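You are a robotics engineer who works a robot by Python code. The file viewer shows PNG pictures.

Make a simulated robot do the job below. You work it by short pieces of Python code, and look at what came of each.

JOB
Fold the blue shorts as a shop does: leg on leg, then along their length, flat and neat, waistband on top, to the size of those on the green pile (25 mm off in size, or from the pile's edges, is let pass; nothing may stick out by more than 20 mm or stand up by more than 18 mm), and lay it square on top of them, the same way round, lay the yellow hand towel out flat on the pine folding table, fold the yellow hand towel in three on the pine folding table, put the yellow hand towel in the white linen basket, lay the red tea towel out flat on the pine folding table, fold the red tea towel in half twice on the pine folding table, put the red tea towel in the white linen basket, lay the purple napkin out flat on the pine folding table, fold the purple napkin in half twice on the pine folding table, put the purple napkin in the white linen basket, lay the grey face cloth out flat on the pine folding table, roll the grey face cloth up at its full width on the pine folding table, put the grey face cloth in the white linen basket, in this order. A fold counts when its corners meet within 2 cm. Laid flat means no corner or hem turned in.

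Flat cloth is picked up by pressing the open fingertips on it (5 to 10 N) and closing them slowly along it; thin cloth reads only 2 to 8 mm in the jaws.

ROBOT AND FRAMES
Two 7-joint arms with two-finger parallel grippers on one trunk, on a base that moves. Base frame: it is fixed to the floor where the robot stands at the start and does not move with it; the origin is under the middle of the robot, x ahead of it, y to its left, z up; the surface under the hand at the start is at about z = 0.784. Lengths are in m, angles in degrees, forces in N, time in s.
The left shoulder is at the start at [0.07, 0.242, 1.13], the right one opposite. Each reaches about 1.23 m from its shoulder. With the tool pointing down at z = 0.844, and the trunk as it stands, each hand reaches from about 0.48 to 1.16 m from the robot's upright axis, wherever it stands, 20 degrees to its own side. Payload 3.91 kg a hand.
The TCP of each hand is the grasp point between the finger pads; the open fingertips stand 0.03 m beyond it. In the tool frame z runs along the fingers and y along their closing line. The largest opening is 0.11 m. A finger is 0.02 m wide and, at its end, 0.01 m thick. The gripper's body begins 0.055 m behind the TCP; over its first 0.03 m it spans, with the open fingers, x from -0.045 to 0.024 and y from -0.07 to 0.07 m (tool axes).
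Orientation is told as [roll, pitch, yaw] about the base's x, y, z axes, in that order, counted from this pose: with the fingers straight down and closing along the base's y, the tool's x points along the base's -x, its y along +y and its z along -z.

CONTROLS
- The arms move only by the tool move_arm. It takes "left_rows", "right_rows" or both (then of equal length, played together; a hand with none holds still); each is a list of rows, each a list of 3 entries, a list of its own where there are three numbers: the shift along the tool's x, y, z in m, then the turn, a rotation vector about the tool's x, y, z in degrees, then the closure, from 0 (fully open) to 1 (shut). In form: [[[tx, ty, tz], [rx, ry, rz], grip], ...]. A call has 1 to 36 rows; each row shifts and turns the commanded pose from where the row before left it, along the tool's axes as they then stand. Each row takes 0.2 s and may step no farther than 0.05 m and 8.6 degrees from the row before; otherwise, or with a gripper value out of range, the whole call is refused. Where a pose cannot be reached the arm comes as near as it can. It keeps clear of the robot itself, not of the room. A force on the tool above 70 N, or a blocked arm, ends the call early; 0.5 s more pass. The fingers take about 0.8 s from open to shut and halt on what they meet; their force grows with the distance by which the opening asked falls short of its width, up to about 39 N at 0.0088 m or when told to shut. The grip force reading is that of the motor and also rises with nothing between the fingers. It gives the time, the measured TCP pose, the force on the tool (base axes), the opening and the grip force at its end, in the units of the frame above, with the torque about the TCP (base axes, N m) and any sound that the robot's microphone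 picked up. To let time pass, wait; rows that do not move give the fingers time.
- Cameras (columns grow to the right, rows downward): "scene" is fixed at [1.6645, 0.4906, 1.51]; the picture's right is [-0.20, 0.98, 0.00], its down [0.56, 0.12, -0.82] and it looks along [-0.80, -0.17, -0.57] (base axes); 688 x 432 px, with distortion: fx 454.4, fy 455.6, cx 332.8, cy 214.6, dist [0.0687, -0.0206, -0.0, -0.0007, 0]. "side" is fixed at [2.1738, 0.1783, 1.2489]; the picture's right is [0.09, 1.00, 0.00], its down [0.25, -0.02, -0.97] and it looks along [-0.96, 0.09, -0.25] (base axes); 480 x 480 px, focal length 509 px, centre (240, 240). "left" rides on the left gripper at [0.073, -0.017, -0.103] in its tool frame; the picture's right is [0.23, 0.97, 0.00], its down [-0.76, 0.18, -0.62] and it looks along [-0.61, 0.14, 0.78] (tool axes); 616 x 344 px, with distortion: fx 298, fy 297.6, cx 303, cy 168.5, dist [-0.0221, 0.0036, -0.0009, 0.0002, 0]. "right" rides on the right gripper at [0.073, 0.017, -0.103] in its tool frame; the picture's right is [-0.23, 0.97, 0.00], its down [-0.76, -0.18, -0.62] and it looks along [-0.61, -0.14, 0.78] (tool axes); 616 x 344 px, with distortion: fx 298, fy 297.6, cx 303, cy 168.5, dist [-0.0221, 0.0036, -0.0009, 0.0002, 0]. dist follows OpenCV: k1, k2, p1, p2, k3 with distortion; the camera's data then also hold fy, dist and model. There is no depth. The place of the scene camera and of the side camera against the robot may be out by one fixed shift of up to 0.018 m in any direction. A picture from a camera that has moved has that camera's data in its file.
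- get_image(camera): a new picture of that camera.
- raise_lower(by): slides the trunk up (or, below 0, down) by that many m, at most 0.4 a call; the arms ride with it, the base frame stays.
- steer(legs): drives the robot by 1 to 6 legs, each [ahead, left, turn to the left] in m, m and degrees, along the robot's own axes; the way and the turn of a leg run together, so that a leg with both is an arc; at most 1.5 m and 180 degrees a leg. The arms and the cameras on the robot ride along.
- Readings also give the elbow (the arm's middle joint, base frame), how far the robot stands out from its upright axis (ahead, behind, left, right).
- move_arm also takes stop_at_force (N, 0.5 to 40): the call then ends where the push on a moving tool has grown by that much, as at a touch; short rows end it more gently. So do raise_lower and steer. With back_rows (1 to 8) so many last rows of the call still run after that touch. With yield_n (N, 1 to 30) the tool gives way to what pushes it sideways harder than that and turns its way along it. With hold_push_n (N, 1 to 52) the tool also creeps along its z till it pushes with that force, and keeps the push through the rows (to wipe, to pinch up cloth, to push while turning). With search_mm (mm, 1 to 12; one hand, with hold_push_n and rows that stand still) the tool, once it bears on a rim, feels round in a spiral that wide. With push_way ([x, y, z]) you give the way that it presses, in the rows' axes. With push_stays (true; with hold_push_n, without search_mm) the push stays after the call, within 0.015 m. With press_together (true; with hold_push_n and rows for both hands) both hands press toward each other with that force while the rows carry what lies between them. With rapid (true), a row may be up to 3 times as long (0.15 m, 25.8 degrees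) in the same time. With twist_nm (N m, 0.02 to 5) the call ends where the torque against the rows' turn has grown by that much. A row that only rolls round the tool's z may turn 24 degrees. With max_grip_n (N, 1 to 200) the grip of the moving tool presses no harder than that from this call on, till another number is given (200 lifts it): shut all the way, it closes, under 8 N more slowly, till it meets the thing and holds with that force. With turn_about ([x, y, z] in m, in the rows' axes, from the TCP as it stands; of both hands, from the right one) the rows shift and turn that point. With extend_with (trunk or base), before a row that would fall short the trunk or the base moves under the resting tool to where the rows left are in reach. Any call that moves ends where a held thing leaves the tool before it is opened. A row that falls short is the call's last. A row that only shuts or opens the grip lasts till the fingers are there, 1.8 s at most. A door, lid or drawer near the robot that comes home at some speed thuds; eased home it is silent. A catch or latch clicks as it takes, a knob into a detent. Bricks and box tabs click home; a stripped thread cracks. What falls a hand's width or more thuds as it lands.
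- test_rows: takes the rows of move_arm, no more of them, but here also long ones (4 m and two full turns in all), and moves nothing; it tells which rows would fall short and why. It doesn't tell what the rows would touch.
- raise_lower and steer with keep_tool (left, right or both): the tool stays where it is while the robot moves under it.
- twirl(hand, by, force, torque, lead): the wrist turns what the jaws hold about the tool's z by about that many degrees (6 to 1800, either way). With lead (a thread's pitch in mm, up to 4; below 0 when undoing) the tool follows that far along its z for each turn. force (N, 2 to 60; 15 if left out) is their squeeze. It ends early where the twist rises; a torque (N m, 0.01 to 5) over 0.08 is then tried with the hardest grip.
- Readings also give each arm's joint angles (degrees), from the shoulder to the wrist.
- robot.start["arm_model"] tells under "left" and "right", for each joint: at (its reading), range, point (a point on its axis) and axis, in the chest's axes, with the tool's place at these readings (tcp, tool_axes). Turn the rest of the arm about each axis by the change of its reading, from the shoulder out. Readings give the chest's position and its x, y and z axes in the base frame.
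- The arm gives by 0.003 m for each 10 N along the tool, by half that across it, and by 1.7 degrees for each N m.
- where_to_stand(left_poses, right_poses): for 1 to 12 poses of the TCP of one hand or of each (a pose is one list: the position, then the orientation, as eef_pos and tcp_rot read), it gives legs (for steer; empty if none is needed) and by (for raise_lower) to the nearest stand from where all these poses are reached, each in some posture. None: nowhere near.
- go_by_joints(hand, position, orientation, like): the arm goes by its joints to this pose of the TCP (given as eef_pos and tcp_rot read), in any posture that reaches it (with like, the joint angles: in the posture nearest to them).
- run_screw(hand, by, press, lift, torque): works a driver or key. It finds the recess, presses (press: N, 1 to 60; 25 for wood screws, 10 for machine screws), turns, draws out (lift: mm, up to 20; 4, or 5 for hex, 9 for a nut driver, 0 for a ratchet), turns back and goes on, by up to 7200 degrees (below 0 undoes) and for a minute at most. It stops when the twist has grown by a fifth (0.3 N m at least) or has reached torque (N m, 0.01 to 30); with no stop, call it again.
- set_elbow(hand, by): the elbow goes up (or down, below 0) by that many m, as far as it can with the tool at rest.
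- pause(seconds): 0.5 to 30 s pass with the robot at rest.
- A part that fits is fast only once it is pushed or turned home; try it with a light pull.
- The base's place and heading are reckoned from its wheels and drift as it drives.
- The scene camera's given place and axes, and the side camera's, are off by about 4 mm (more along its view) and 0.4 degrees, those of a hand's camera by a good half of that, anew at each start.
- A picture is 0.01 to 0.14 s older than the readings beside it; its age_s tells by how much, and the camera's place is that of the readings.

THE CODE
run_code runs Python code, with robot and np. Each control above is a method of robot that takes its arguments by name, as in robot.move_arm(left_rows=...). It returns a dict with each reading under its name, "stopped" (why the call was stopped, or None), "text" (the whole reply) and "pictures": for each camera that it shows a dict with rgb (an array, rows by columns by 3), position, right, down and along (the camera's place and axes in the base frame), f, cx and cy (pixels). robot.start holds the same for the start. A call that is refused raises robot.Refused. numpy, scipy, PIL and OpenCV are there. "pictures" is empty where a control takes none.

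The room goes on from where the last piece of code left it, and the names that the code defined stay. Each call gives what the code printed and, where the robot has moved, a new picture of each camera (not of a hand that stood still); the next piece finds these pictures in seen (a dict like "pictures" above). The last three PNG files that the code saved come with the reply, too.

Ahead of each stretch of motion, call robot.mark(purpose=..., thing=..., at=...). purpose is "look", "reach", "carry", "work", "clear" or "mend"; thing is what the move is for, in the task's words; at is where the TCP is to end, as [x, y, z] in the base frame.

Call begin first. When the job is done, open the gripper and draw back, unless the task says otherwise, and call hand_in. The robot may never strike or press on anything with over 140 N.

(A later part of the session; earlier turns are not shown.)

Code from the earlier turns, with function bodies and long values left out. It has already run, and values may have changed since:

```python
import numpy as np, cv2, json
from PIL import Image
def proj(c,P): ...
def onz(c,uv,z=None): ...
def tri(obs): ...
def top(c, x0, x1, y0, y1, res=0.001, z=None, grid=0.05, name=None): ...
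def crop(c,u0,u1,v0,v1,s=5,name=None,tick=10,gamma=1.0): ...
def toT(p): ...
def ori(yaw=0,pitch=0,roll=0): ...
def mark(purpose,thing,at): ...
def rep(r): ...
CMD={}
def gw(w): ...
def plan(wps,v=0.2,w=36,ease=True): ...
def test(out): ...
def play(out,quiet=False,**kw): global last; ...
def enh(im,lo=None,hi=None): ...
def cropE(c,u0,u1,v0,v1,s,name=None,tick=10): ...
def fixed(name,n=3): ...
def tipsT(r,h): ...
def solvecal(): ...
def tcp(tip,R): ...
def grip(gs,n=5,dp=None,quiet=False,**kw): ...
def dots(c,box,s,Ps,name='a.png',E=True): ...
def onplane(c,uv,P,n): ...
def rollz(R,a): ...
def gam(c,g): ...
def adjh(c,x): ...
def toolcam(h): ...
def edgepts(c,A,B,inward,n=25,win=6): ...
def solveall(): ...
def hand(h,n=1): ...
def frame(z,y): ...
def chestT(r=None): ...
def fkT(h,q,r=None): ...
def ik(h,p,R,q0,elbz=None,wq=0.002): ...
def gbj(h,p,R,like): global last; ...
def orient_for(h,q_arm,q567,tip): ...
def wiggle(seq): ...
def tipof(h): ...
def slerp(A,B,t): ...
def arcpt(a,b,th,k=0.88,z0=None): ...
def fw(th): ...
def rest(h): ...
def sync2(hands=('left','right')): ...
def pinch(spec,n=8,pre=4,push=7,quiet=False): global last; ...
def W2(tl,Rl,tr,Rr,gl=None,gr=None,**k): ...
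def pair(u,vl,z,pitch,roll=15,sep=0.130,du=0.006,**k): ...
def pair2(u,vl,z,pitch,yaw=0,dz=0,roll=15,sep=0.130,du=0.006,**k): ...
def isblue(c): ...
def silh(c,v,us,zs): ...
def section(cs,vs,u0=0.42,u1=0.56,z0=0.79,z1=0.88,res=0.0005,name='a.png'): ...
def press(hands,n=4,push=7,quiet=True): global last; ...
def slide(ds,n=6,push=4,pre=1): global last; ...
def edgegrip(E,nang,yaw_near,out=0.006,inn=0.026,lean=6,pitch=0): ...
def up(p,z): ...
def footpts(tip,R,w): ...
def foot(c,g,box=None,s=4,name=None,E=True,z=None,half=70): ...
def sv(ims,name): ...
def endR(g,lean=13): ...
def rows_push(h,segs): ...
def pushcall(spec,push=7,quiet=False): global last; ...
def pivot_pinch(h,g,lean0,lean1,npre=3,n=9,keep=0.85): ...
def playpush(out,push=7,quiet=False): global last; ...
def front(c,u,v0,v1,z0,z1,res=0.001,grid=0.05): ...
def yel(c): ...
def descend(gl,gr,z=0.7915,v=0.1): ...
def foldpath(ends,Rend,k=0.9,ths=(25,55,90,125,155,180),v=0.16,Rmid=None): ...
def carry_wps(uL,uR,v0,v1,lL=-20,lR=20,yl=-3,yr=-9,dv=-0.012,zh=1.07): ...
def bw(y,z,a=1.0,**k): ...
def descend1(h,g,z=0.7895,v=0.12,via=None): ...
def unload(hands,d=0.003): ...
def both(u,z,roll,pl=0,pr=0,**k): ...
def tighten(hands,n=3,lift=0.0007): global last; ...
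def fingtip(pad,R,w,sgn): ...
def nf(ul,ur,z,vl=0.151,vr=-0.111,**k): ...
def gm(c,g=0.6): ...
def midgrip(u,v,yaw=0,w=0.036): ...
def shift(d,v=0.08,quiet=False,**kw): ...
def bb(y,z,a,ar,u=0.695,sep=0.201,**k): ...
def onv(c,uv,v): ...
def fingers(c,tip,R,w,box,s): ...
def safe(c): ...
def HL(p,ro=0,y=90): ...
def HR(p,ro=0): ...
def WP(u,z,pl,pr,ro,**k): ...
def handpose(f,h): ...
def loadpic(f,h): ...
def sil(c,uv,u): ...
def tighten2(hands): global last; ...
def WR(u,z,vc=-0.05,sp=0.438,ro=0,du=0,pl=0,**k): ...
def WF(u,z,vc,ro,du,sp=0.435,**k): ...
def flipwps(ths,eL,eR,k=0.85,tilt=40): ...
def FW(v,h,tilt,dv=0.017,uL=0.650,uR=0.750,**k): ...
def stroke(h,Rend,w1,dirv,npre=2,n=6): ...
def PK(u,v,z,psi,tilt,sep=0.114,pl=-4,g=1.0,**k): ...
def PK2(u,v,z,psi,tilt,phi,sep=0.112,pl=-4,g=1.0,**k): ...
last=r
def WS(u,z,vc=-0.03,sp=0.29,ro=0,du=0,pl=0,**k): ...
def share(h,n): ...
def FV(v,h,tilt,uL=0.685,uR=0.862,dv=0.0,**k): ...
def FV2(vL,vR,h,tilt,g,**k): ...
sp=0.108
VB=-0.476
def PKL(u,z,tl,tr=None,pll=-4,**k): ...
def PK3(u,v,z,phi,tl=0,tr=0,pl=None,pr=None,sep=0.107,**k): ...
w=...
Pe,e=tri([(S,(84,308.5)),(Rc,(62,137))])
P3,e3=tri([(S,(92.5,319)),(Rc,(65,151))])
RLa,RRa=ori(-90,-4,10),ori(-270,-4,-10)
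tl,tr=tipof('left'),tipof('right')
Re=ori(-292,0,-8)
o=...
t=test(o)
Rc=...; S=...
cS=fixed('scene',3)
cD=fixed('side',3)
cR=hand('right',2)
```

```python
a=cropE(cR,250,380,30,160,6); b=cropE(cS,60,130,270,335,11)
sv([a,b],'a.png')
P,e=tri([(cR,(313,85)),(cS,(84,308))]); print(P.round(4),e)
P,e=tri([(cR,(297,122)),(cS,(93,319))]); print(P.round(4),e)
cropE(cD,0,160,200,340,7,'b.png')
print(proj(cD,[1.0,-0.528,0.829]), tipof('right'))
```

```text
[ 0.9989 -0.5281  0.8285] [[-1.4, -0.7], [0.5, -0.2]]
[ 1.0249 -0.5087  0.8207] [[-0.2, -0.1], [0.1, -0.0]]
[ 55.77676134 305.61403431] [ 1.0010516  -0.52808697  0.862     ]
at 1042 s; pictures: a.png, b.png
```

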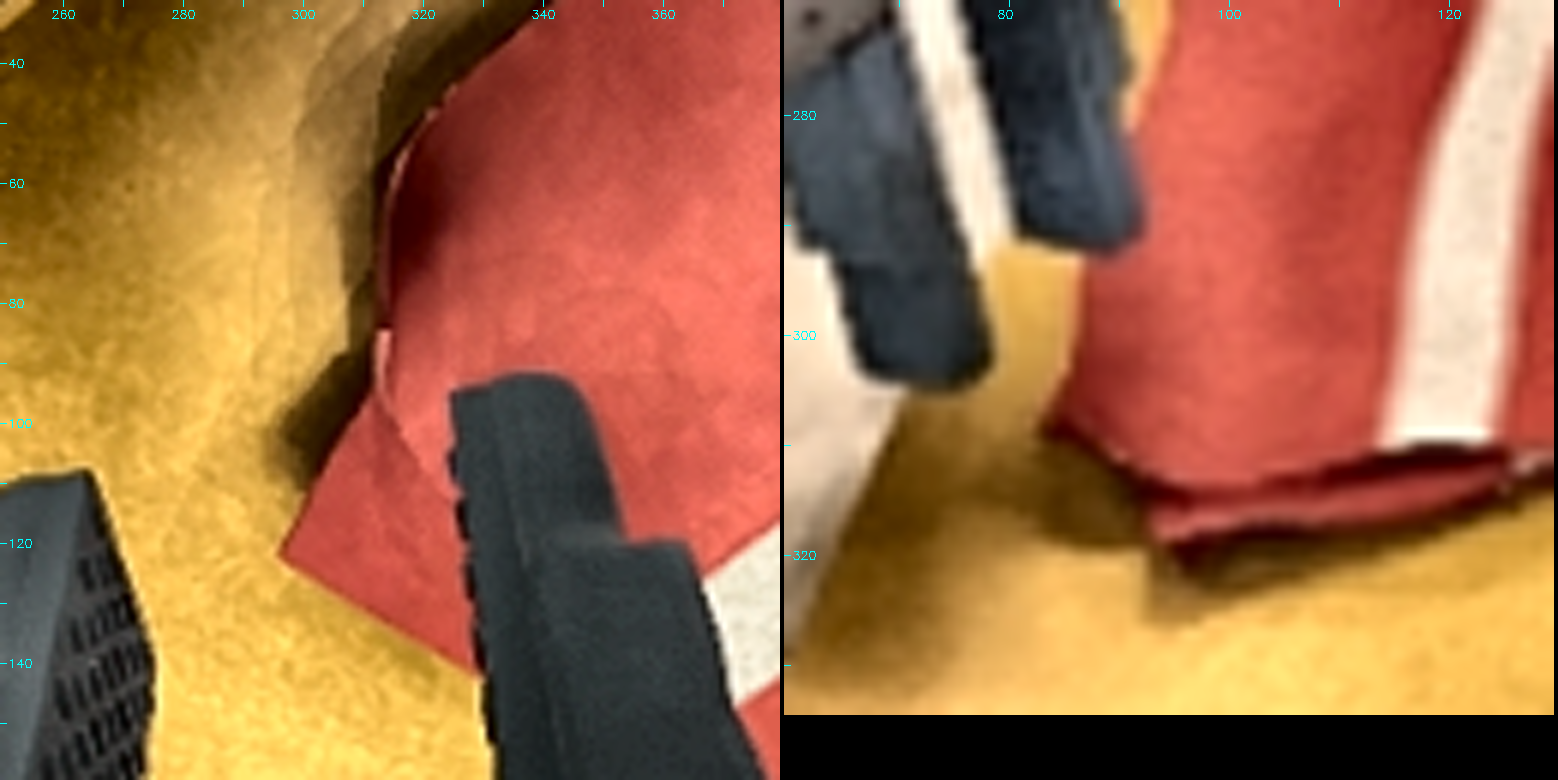

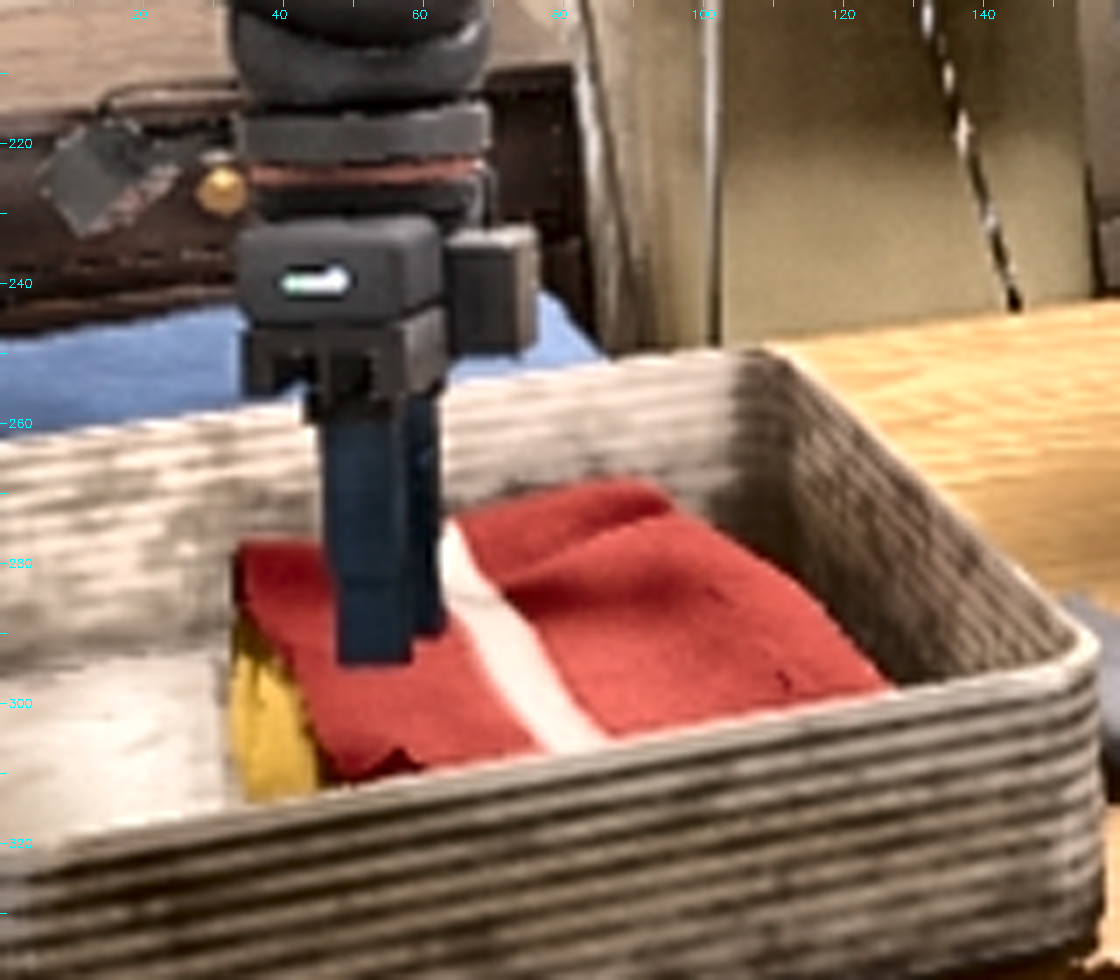

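```python
Re=ori(-292,0,-8)
tp=np.array([1.000,-0.527,0.818])
mark('mend','red tea towel top corner',tcp(tp,Re))
o=plan([{'right':(tcp(up(tp,0.83),Re),Re,gw(0.028))},{'right':(tcp(tp,Re),Re,None),'v':0.04}],v=0.08)
print(test(o)); r=play(o)
cS=fixed('scene',2); cR=hand('right',2)
a=cropE(cR,240,380,40,180,5); b=cropE(cS,60,130,270,335,11)
sv([a,b],'a.png')
```

```text
every row is in reach
t 1043.9 stopped: None
L [ 0.8031 -0.2005  1.0113] ypr [-60.2   0.2   0.2] F [-0.3  0.2  0.5] w 0.0284 g 0.0 q [93, 11, -106, 80, 96, -75, 8] elb [0.59 0.23 1.33]
R [ 0.9977 -0.5243  0.8454] ypr [68.2  0.  -8. ] F [-0.3  0.  -0.6] w 0.0274 g 0.1 q [66, 34, -72, 48, -112, 74, 126] elb [ 0.49 -0.59  1.13]
chest [-0.019 -0.081  1.308]
  > right joints allow a turn about the tool's z of: [50.0, -300.0]
  > stops so far: 2
  ! off right [ 0.0016  0.0011 -0.0023] 0.2
at 1044 s; pictures: scene, right, side, a.png
```

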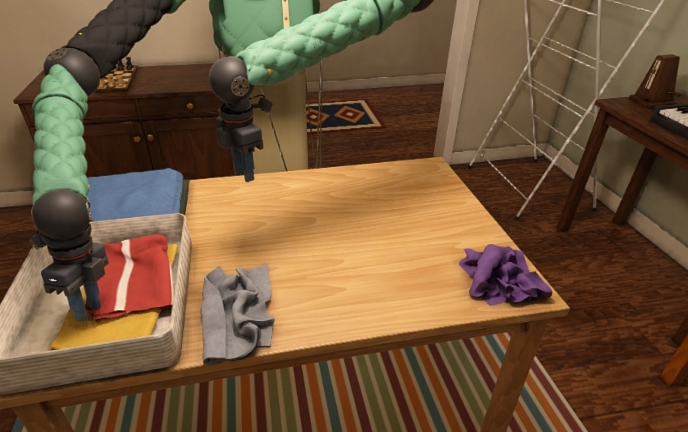

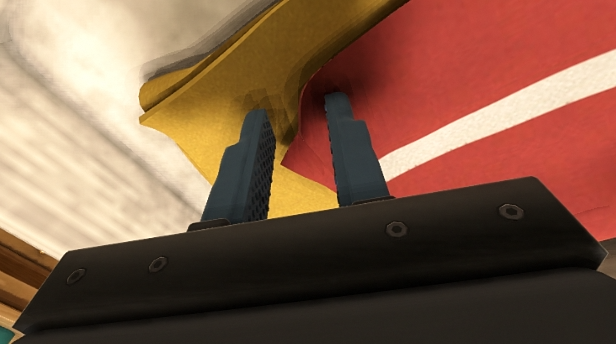

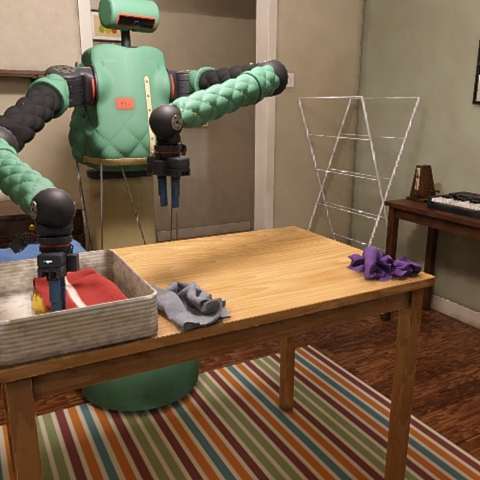

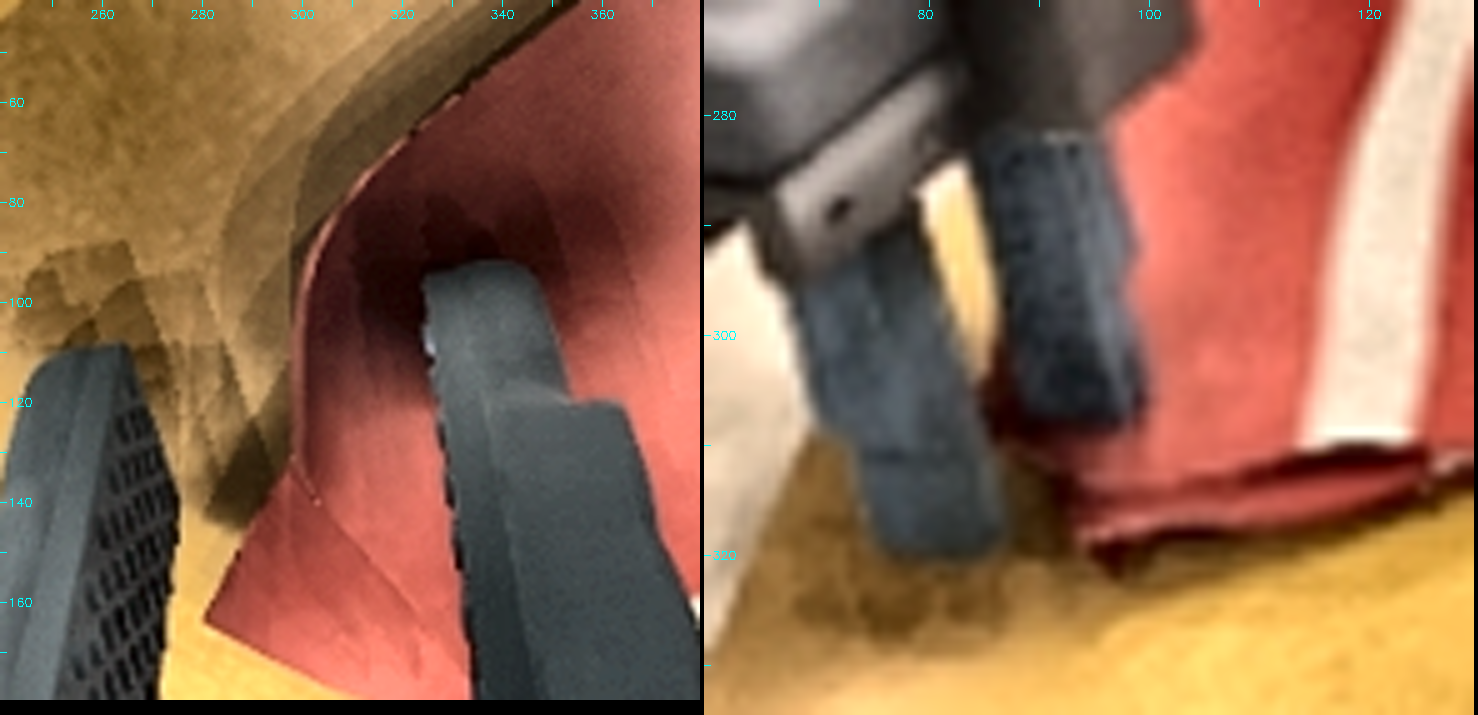

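```python
r=robot.move_arm(right_rows=[[[0,0,0],[0,0,0],1.0]],max_grip_n=10); last=r; CMD['right'][2]=1.0; rep(r)
cS=fixed('scene',2); cR=hand('right',2)
a=cropE(cR,240,380,40,180,5); b=cropE(cS,60,130,270,335,11)
sv([a,b],'a.png')
```

```text
t 1045.9 stopped: None
L [ 0.803  -0.2006  1.0113] ypr [-60.2   0.2   0.2] F [0.  0.6 0. ] w 0.0284 g 0.1 q [93, 11, -106, 80, 96, -75, 8] elb [0.59 0.23 1.33]
R [ 0.9977 -0.5246  0.8452] ypr [68.2 -0.1 -8. ] F [-0.8 -0.6 -0.3] w 0.0016 g 38.5 q [66, 34, -72, 48, -112, 74, 126] elb [ 0.49 -0.59  1.13]
chest [-0.02  -0.081  1.308]
  > right joints allow a turn about the tool's z of: [50.0, -300.0]
  > stops so far: 2
at 1046 s; pictures: scene, right, side, a.png
```

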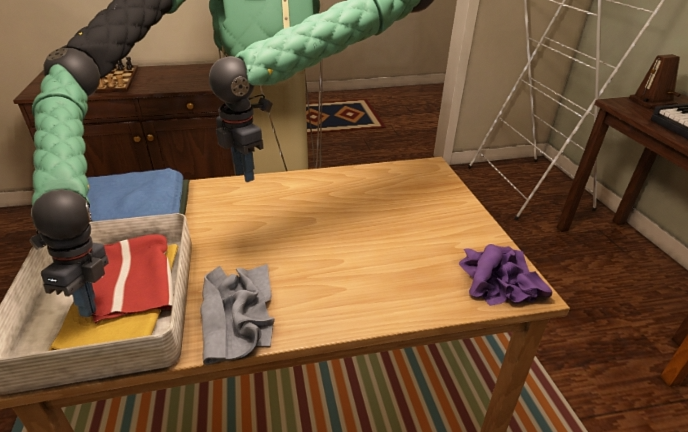

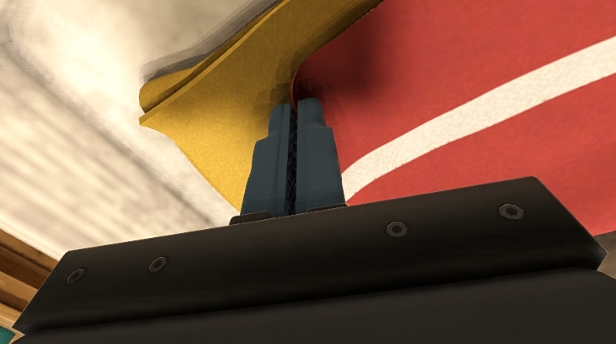

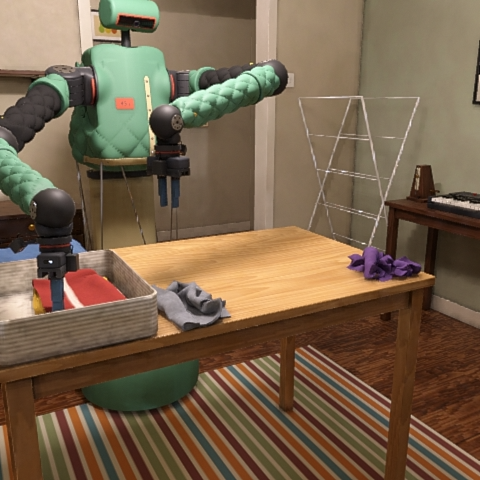

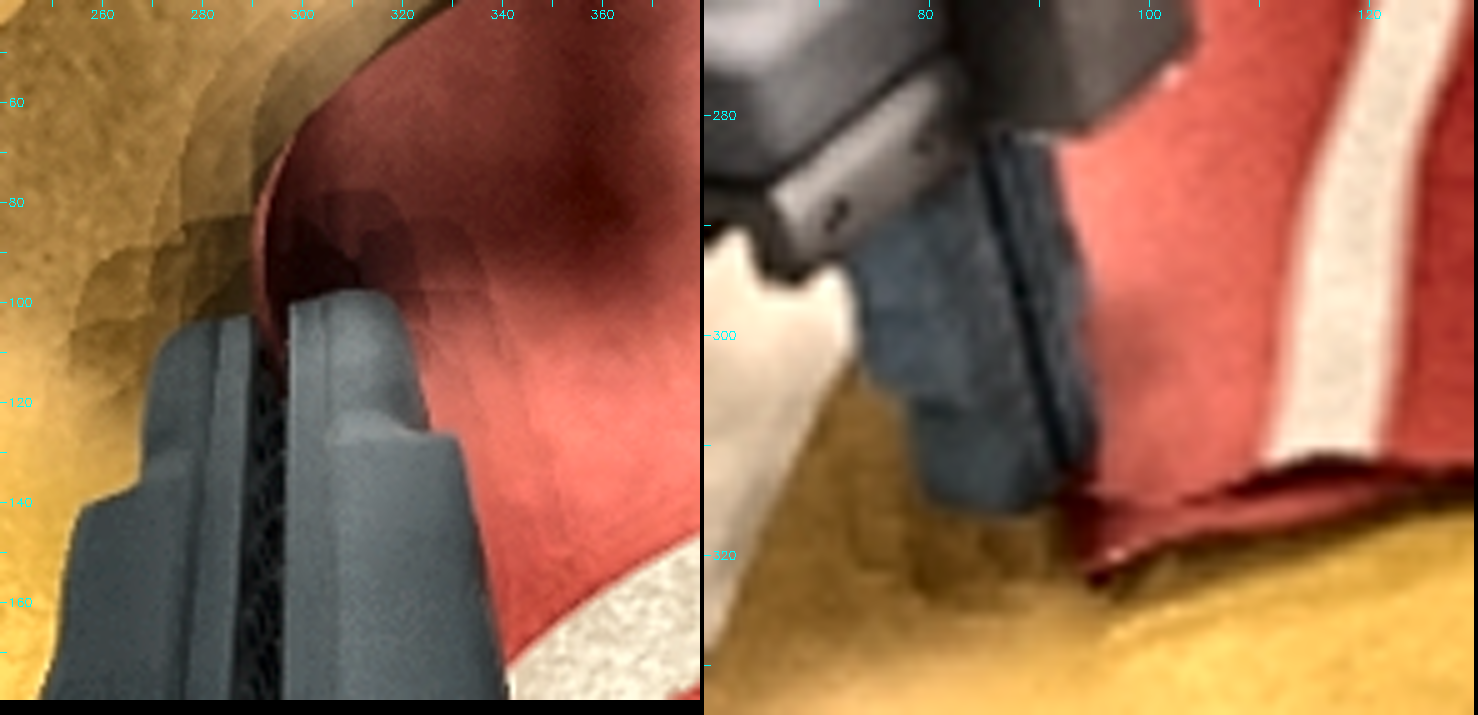

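```python
sync2(['right']); t0=tipof('right'); print(t0)
t1=t0+[0.024,0.024,0.006]
mark('mend','red tea towel top corner',tcp(t1,Re))
o=plan([{'right':(tcp(t0+[0.006,0.008,0.006],Re),Re,1.0)},{'right':(tcp(t1,Re),Re,1.0)}],v=0.04)
print(test(o)); r=play(o)
cS=fixed('scene',2); cR=hand('right',2)
a=cropE(cR,200,380,20,200,4); b=cropE(cS,60,180,225,335,7)
sv([a,b],'a.png')
```

```text
[ 1.00012618 -0.52681639  0.81657459]
every row is in reach
t 1047.6 stopped: None
L [ 0.8029 -0.2006  1.0113] ypr [-60.2   0.2   0.2] F [-0.3  0.   0.1] w 0.0284 g 0.1 q [93, 11, -106, 80, 96, -75, 8] elb [0.59 0.23 1.33]
R [ 1.0212 -0.5009  0.8538] ypr [68.1  0.3 -8.2] F [0.5 0.  0.1] w 0.0017 g 12.0 q [68, 30, -72, 43, -113, 74, 125] elb [ 0.51 -0.55  1.13]
chest [-0.019 -0.08   1.308]
  > right joints allow a turn about the tool's z of: [50.0, -290.0]
  > stops so far: 2
at 1048 s; pictures: scene, right, side, a.png
```

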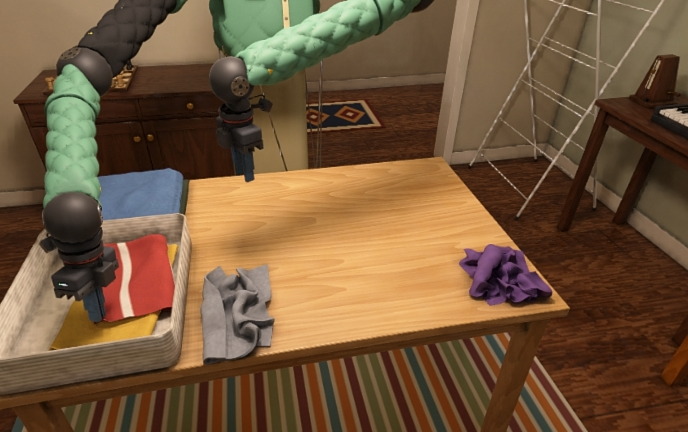

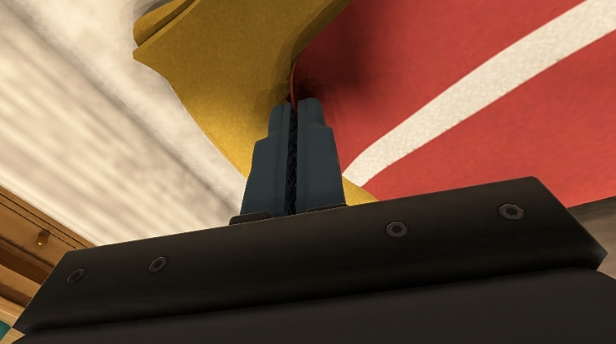

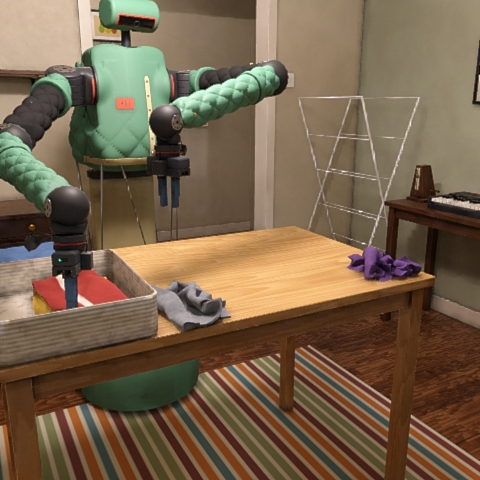

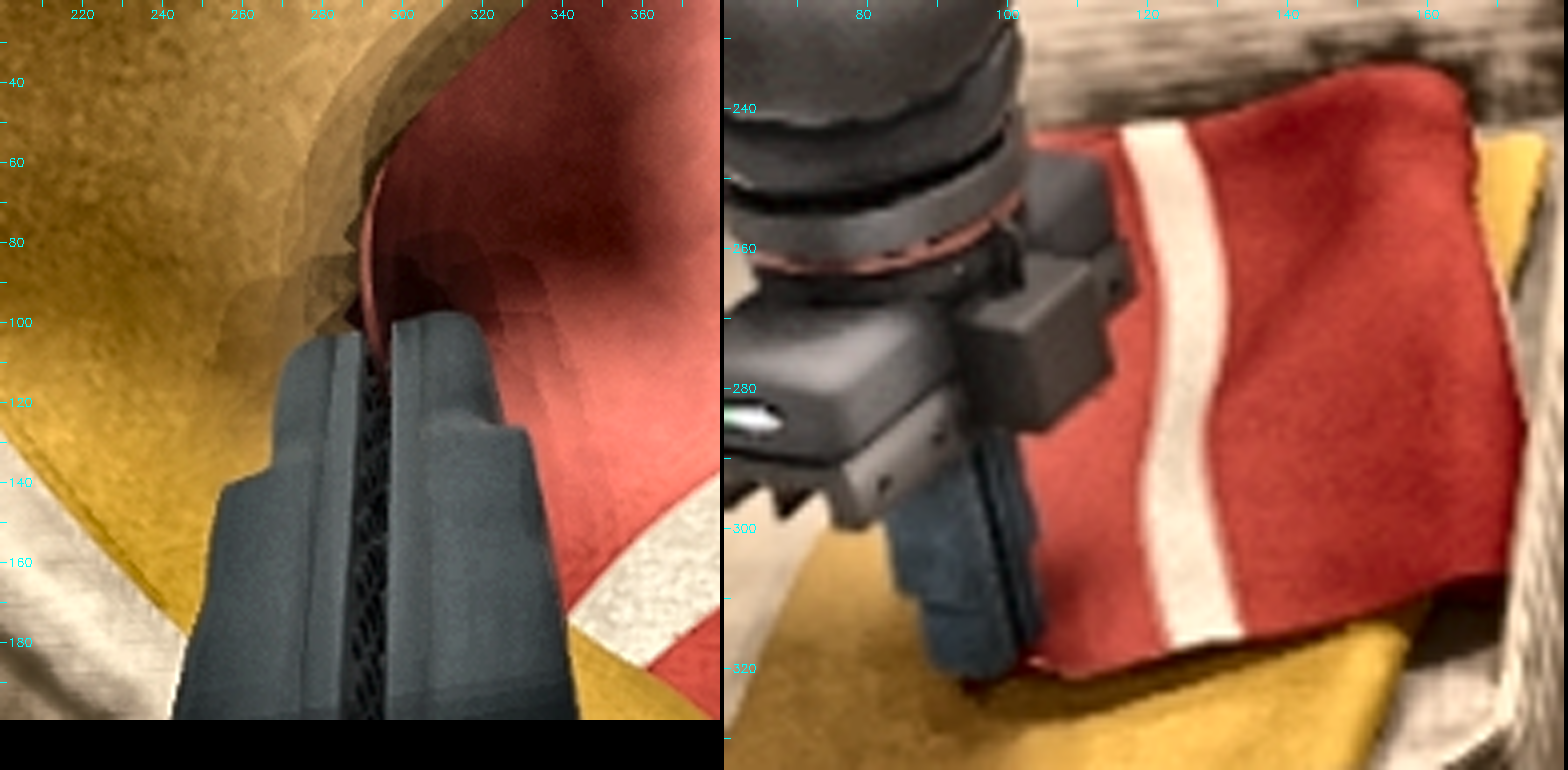

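```python
t2=t1+[0.004,0.003,-0.003]
o=plan([{'right':(tcp(t2,Re),Re,1.0),'n':2}],v=0.03); play(o,True)
mark('clear','red tea towel',tcp(t2+[-0.01,0.0,0.07],Re))
o=plan([{'right':(tcp(t2,Re),Re,gw(0.016)),'n':3},{'right':(tcp(t2+[0,0,0.03],Re),Re,None),'v':0.06},{'right':(tcp(t2+[-0.012,0.0,0.07],Re),Re,gw(0.028))}],v=0.12)
print(test(o)); r=play(o)
cS=fixed('scene',3); cR=hand('right',2)
a=cropE(cR,240,380,30,170,5); b=cropE(cS,65,135,275,335,11)
sv([a,b],'a.png')
```

```text
every row is in reach
t 1050.8 stopped: None
L [ 0.8032 -0.2003  1.0112] ypr [-60.2   0.2   0.2] F [-0.7  0.4 -1.3] w 0.0284 g 0.0 q [93, 11, -106, 80, 96, -75, 8] elb [0.59 0.23 1.33]
R [ 1.0134 -0.4969  0.9189] ypr [68.4  0.1 -8.1] F [-0.1  0.5 -0.1] w 0.0276 g 0.0 q [70, 33, -72, 51, -112, 79, 128] elb [ 0.5  -0.58  1.16]
chest [-0.02  -0.081  1.308]
  > right joints allow a turn about the tool's z of: [40.0, -300.0]
  > stops so far: 2
at 1051 s; pictures: scene, right, side, a.png
```

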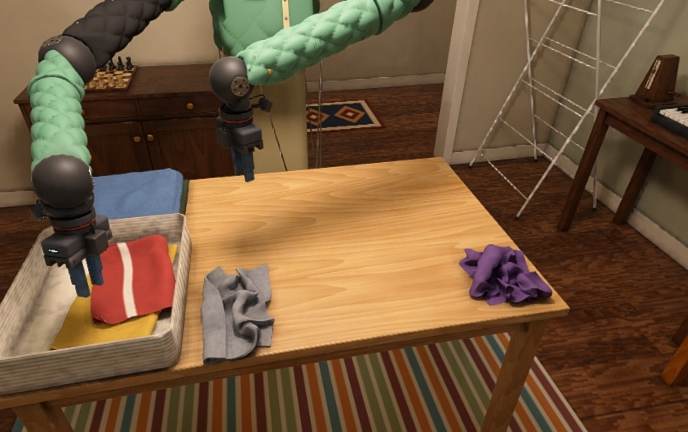

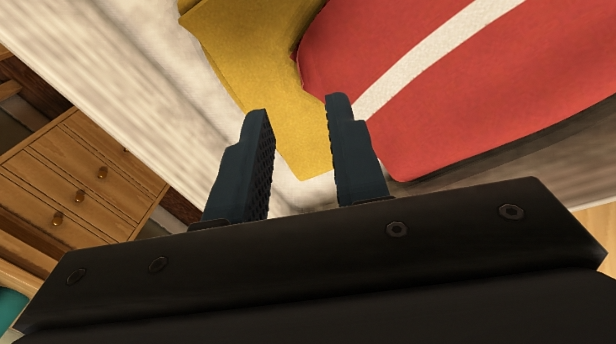

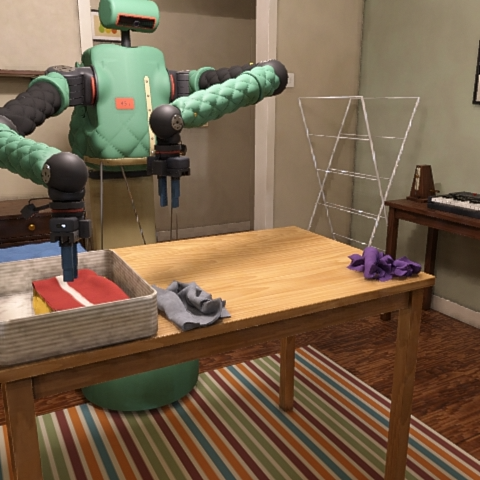

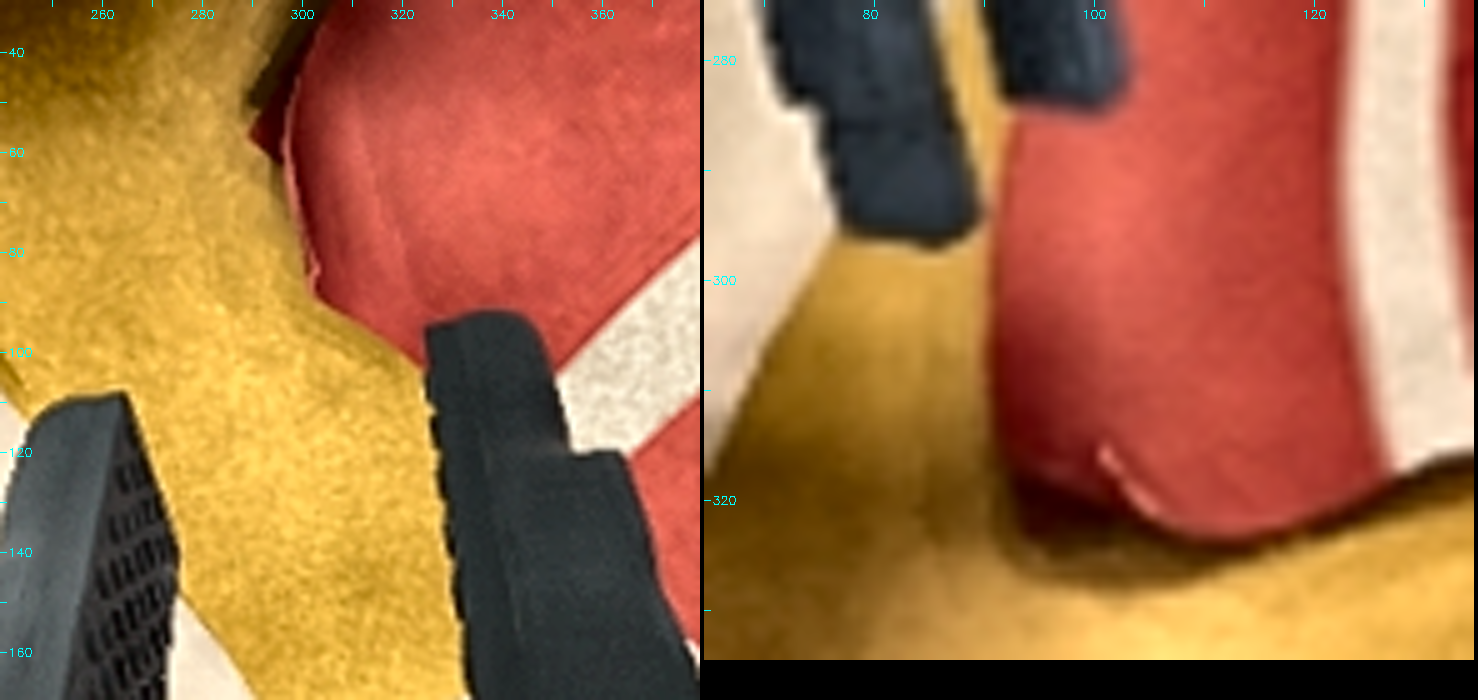

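```python
P,e=tri([(cR,(303,84)),(cS,(100.8,315))]); print(P.round(4),e)
Q,e=tri([(cR,(289.3,56.5)),(cS,(94,323))]); print(Q.round(4),e)
print(np.linalg.norm(P-Q),np.linalg.norm((P-Q)[:2]))
a=cropE(cR,270,330,30,110,11); b=crop(cS,82,122,300,332,22,gamma=0.6)
sv([a,b],'a.png')
cD=fixed('side',3); cropE(cD,20,140,250,330,9,'b.png')
```

```text
[ 1.026  -0.4932  0.829 ] [[1.0, 0.5], [-0.4, 0.2]]
[ 1.0284 -0.5097  0.8125] [[1.6, 0.9], [-0.7, 0.3]]
0.02341567332873702 0.016622779897980812
at 1051 s; pictures: a.png, b.png
```

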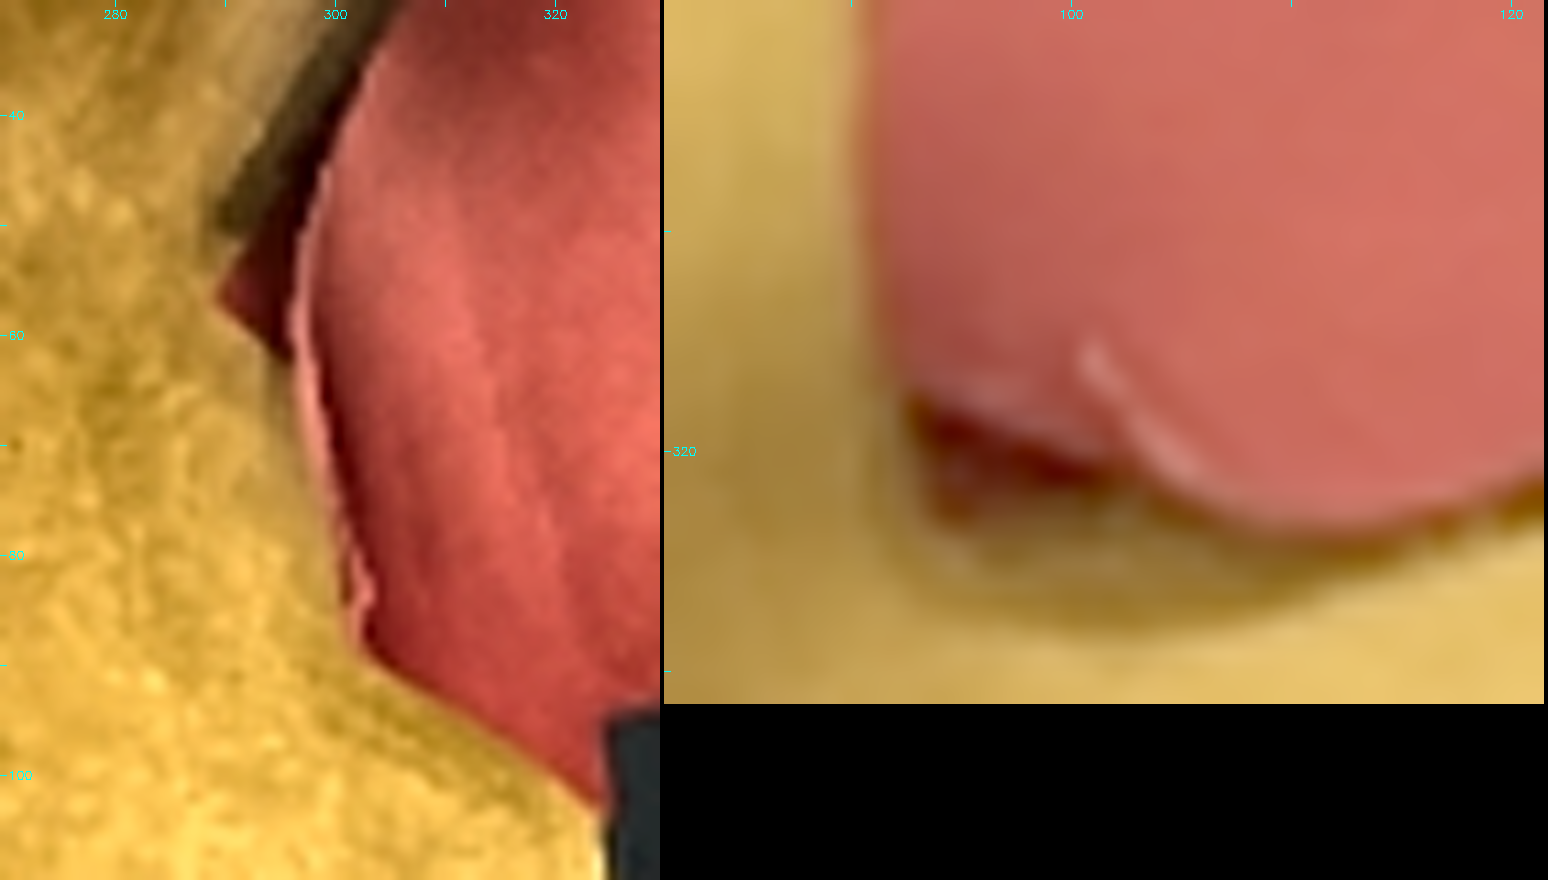

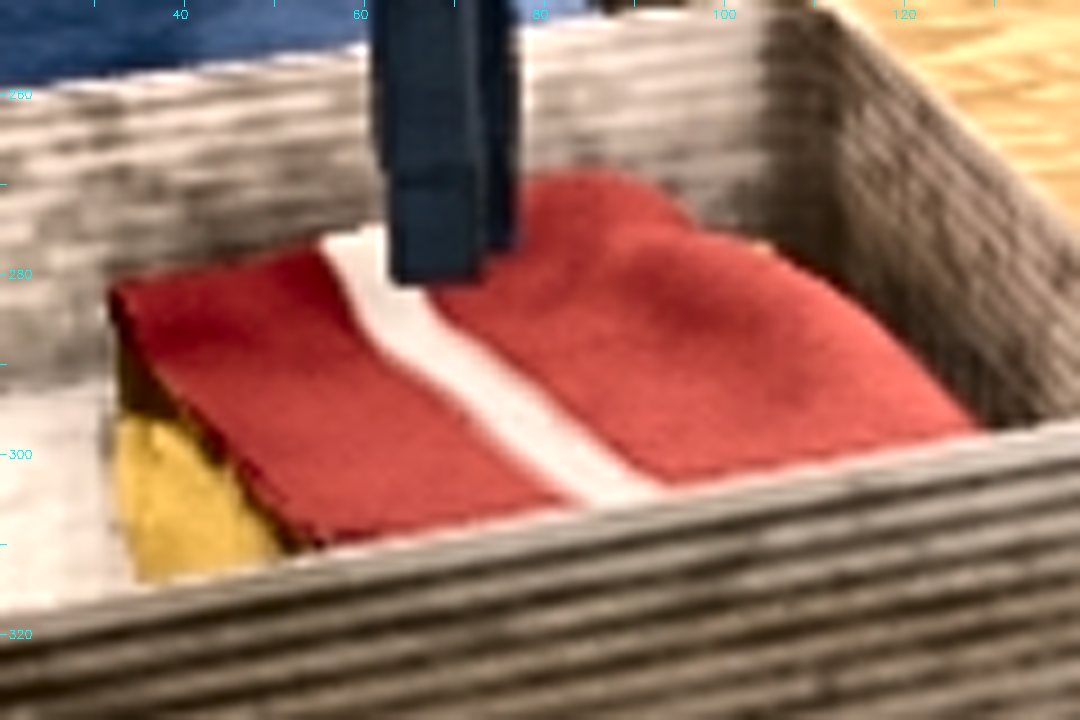

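```python
tq=np.array([1.0265,-0.4985,0.819])
mark('mend','red tea towel top corner',tcp(tq,Re))
o=plan([{'right':(tcp(up(tq,0.84),Re),Re,gw(0.024))},{'right':(tcp(tq,Re),Re,None),'v':0.05}],v=0.12)
print(test(o)); r=play(o,True)
cR0=hand('right',1)
r=robot.move_arm(right_rows=[[[0,0,0],[0,0,0],1.0]],max_grip_n=10); last=r; CMD['right'][2]=1.0; rep(r)
cS=fixed('scene',2); cR=hand('right',2)
a=cropE(cR0,240,380,40,180,4); a2=cropE(cR,240,380,40,180,4); b=cropE(cS,70,130,280,335,8)
sv([a,a2,b],'a.png')
```

```text
every row is in reach
t 1054.2 stopped: None
L [ 0.803  -0.2005  1.0113] ypr [-60.2   0.2   0.2] F [-0.3  0.2  0.3] w 0.0284 g 0.0 q [93, 11, -106, 80, 96, -75, 8] elb [0.59 0.23 1.33]
R [ 1.0232 -0.4967  0.8476] ypr [68.3 -0.1 -8.2] F [-0.4 -0.4  0.2] w 0.0019 g 38.9 q [68, 29, -72, 42, -113, 73, 124] elb [ 0.52 -0.55  1.13]
chest [-0.019 -0.081  1.308]
  > right joints allow a turn about the tool's z of: [50.0, -290.0]
  > stops so far: 2
at 1054 s; pictures: scene, right, side, a.png
```

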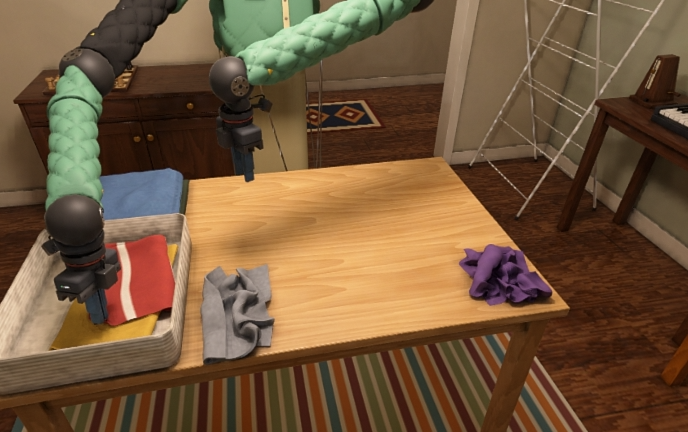

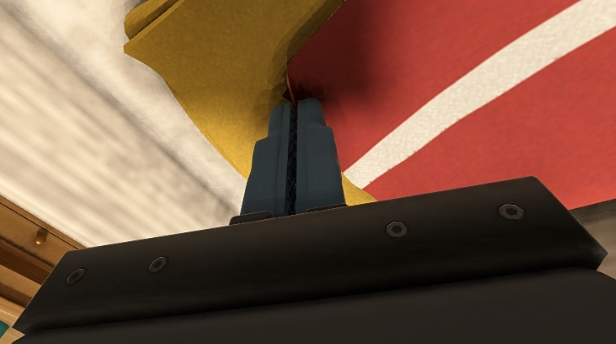

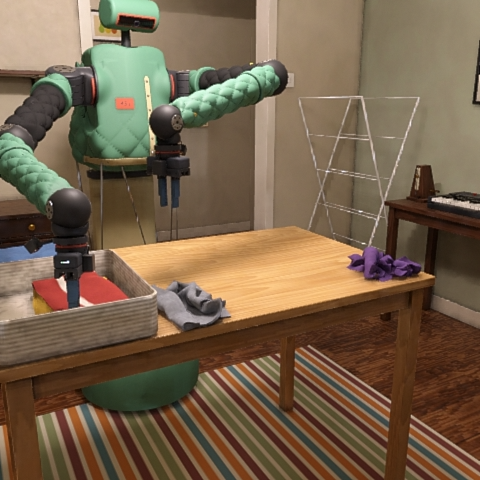

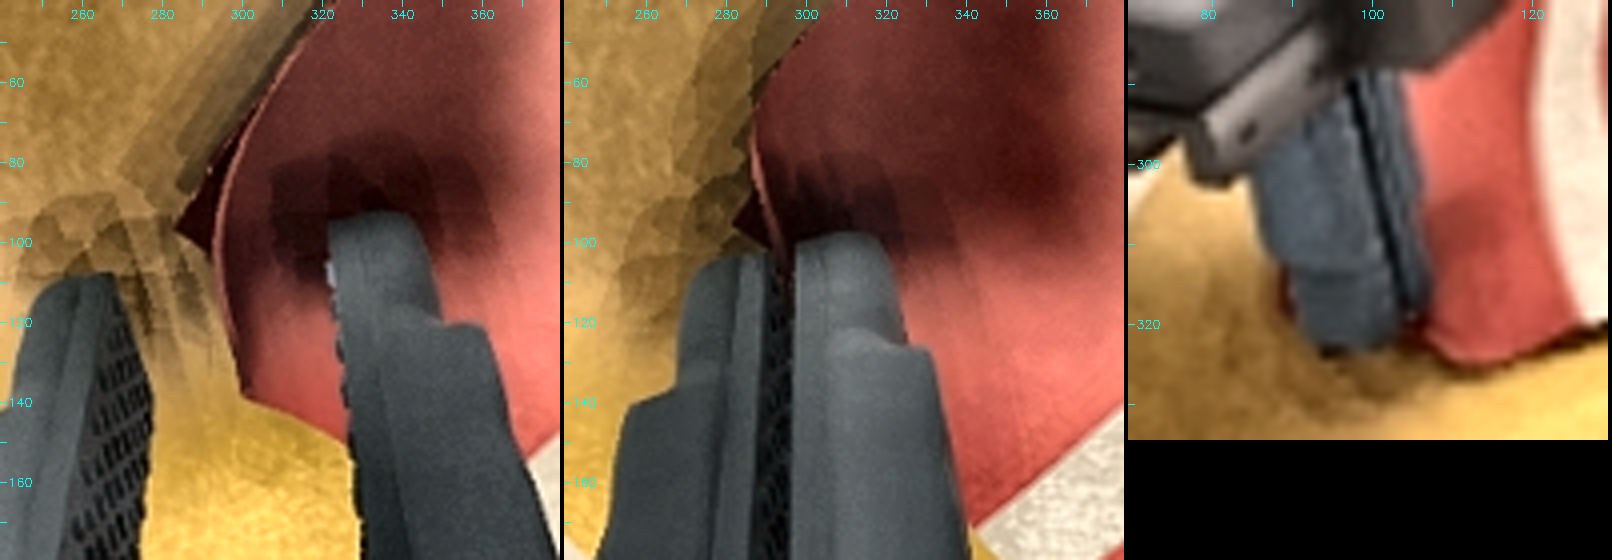

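```python
sync2(['right']); t0=tipof('right'); print(t0)
t2=t0+[0.002,-0.015,0.001]
o=plan([{'right':(tcp(t0+[0.001,-0.006,0.003],Re),Re,1.0)},{'right':(tcp(t2,Re),Re,1.0)}],v=0.03); play(o,True)
mark('clear','red tea towel',tcp(t2+[-0.012,0.005,0.07],Re))
o=plan([{'right':(tcp(t2,Re),Re,gw(0.016)),'n':3},{'right':(tcp(t2+[0,0,0.03],Re),Re,None),'v':0.06},{'right':(tcp(t2+[-0.012,0.005,0.07],Re),Re,gw(0.028))}],v=0.12)
print(test(o)); r=play(o)
cS=fixed('scene',3); cR=hand('right',2)
a=cropE(cR,270,330,30,110,11); b=crop(cS,78,118,300,332,22,gamma=0.6)
sv([a,b],'a.png')
```

```text
[ 1.02784866 -0.49862159  0.81858999]
every row is in reach
t 1058.2 stopped: None
L [ 0.8031 -0.2004  1.0113] ypr [-60.2   0.2   0.2] F [ 0.2 -0.6 -0.4] w 0.0284 g 0.0 q [93, 11, -106, 80, 96, -75, 8] elb [0.59 0.23 1.33]
R [ 1.014  -0.5065  0.9184] ypr [68.  -0.  -7.7] F [0.  0.3 0.9] w 0.0284 g 0.1 q [70, 33, -72, 50, -112, 79, 127] elb [ 0.5  -0.58  1.16]
chest [-0.02  -0.081  1.308]
  > right joints allow a turn about the tool's z of: [40.0, -300.0]
  > stops so far: 2
at 1058 s; pictures: scene, right, side, a.png
```

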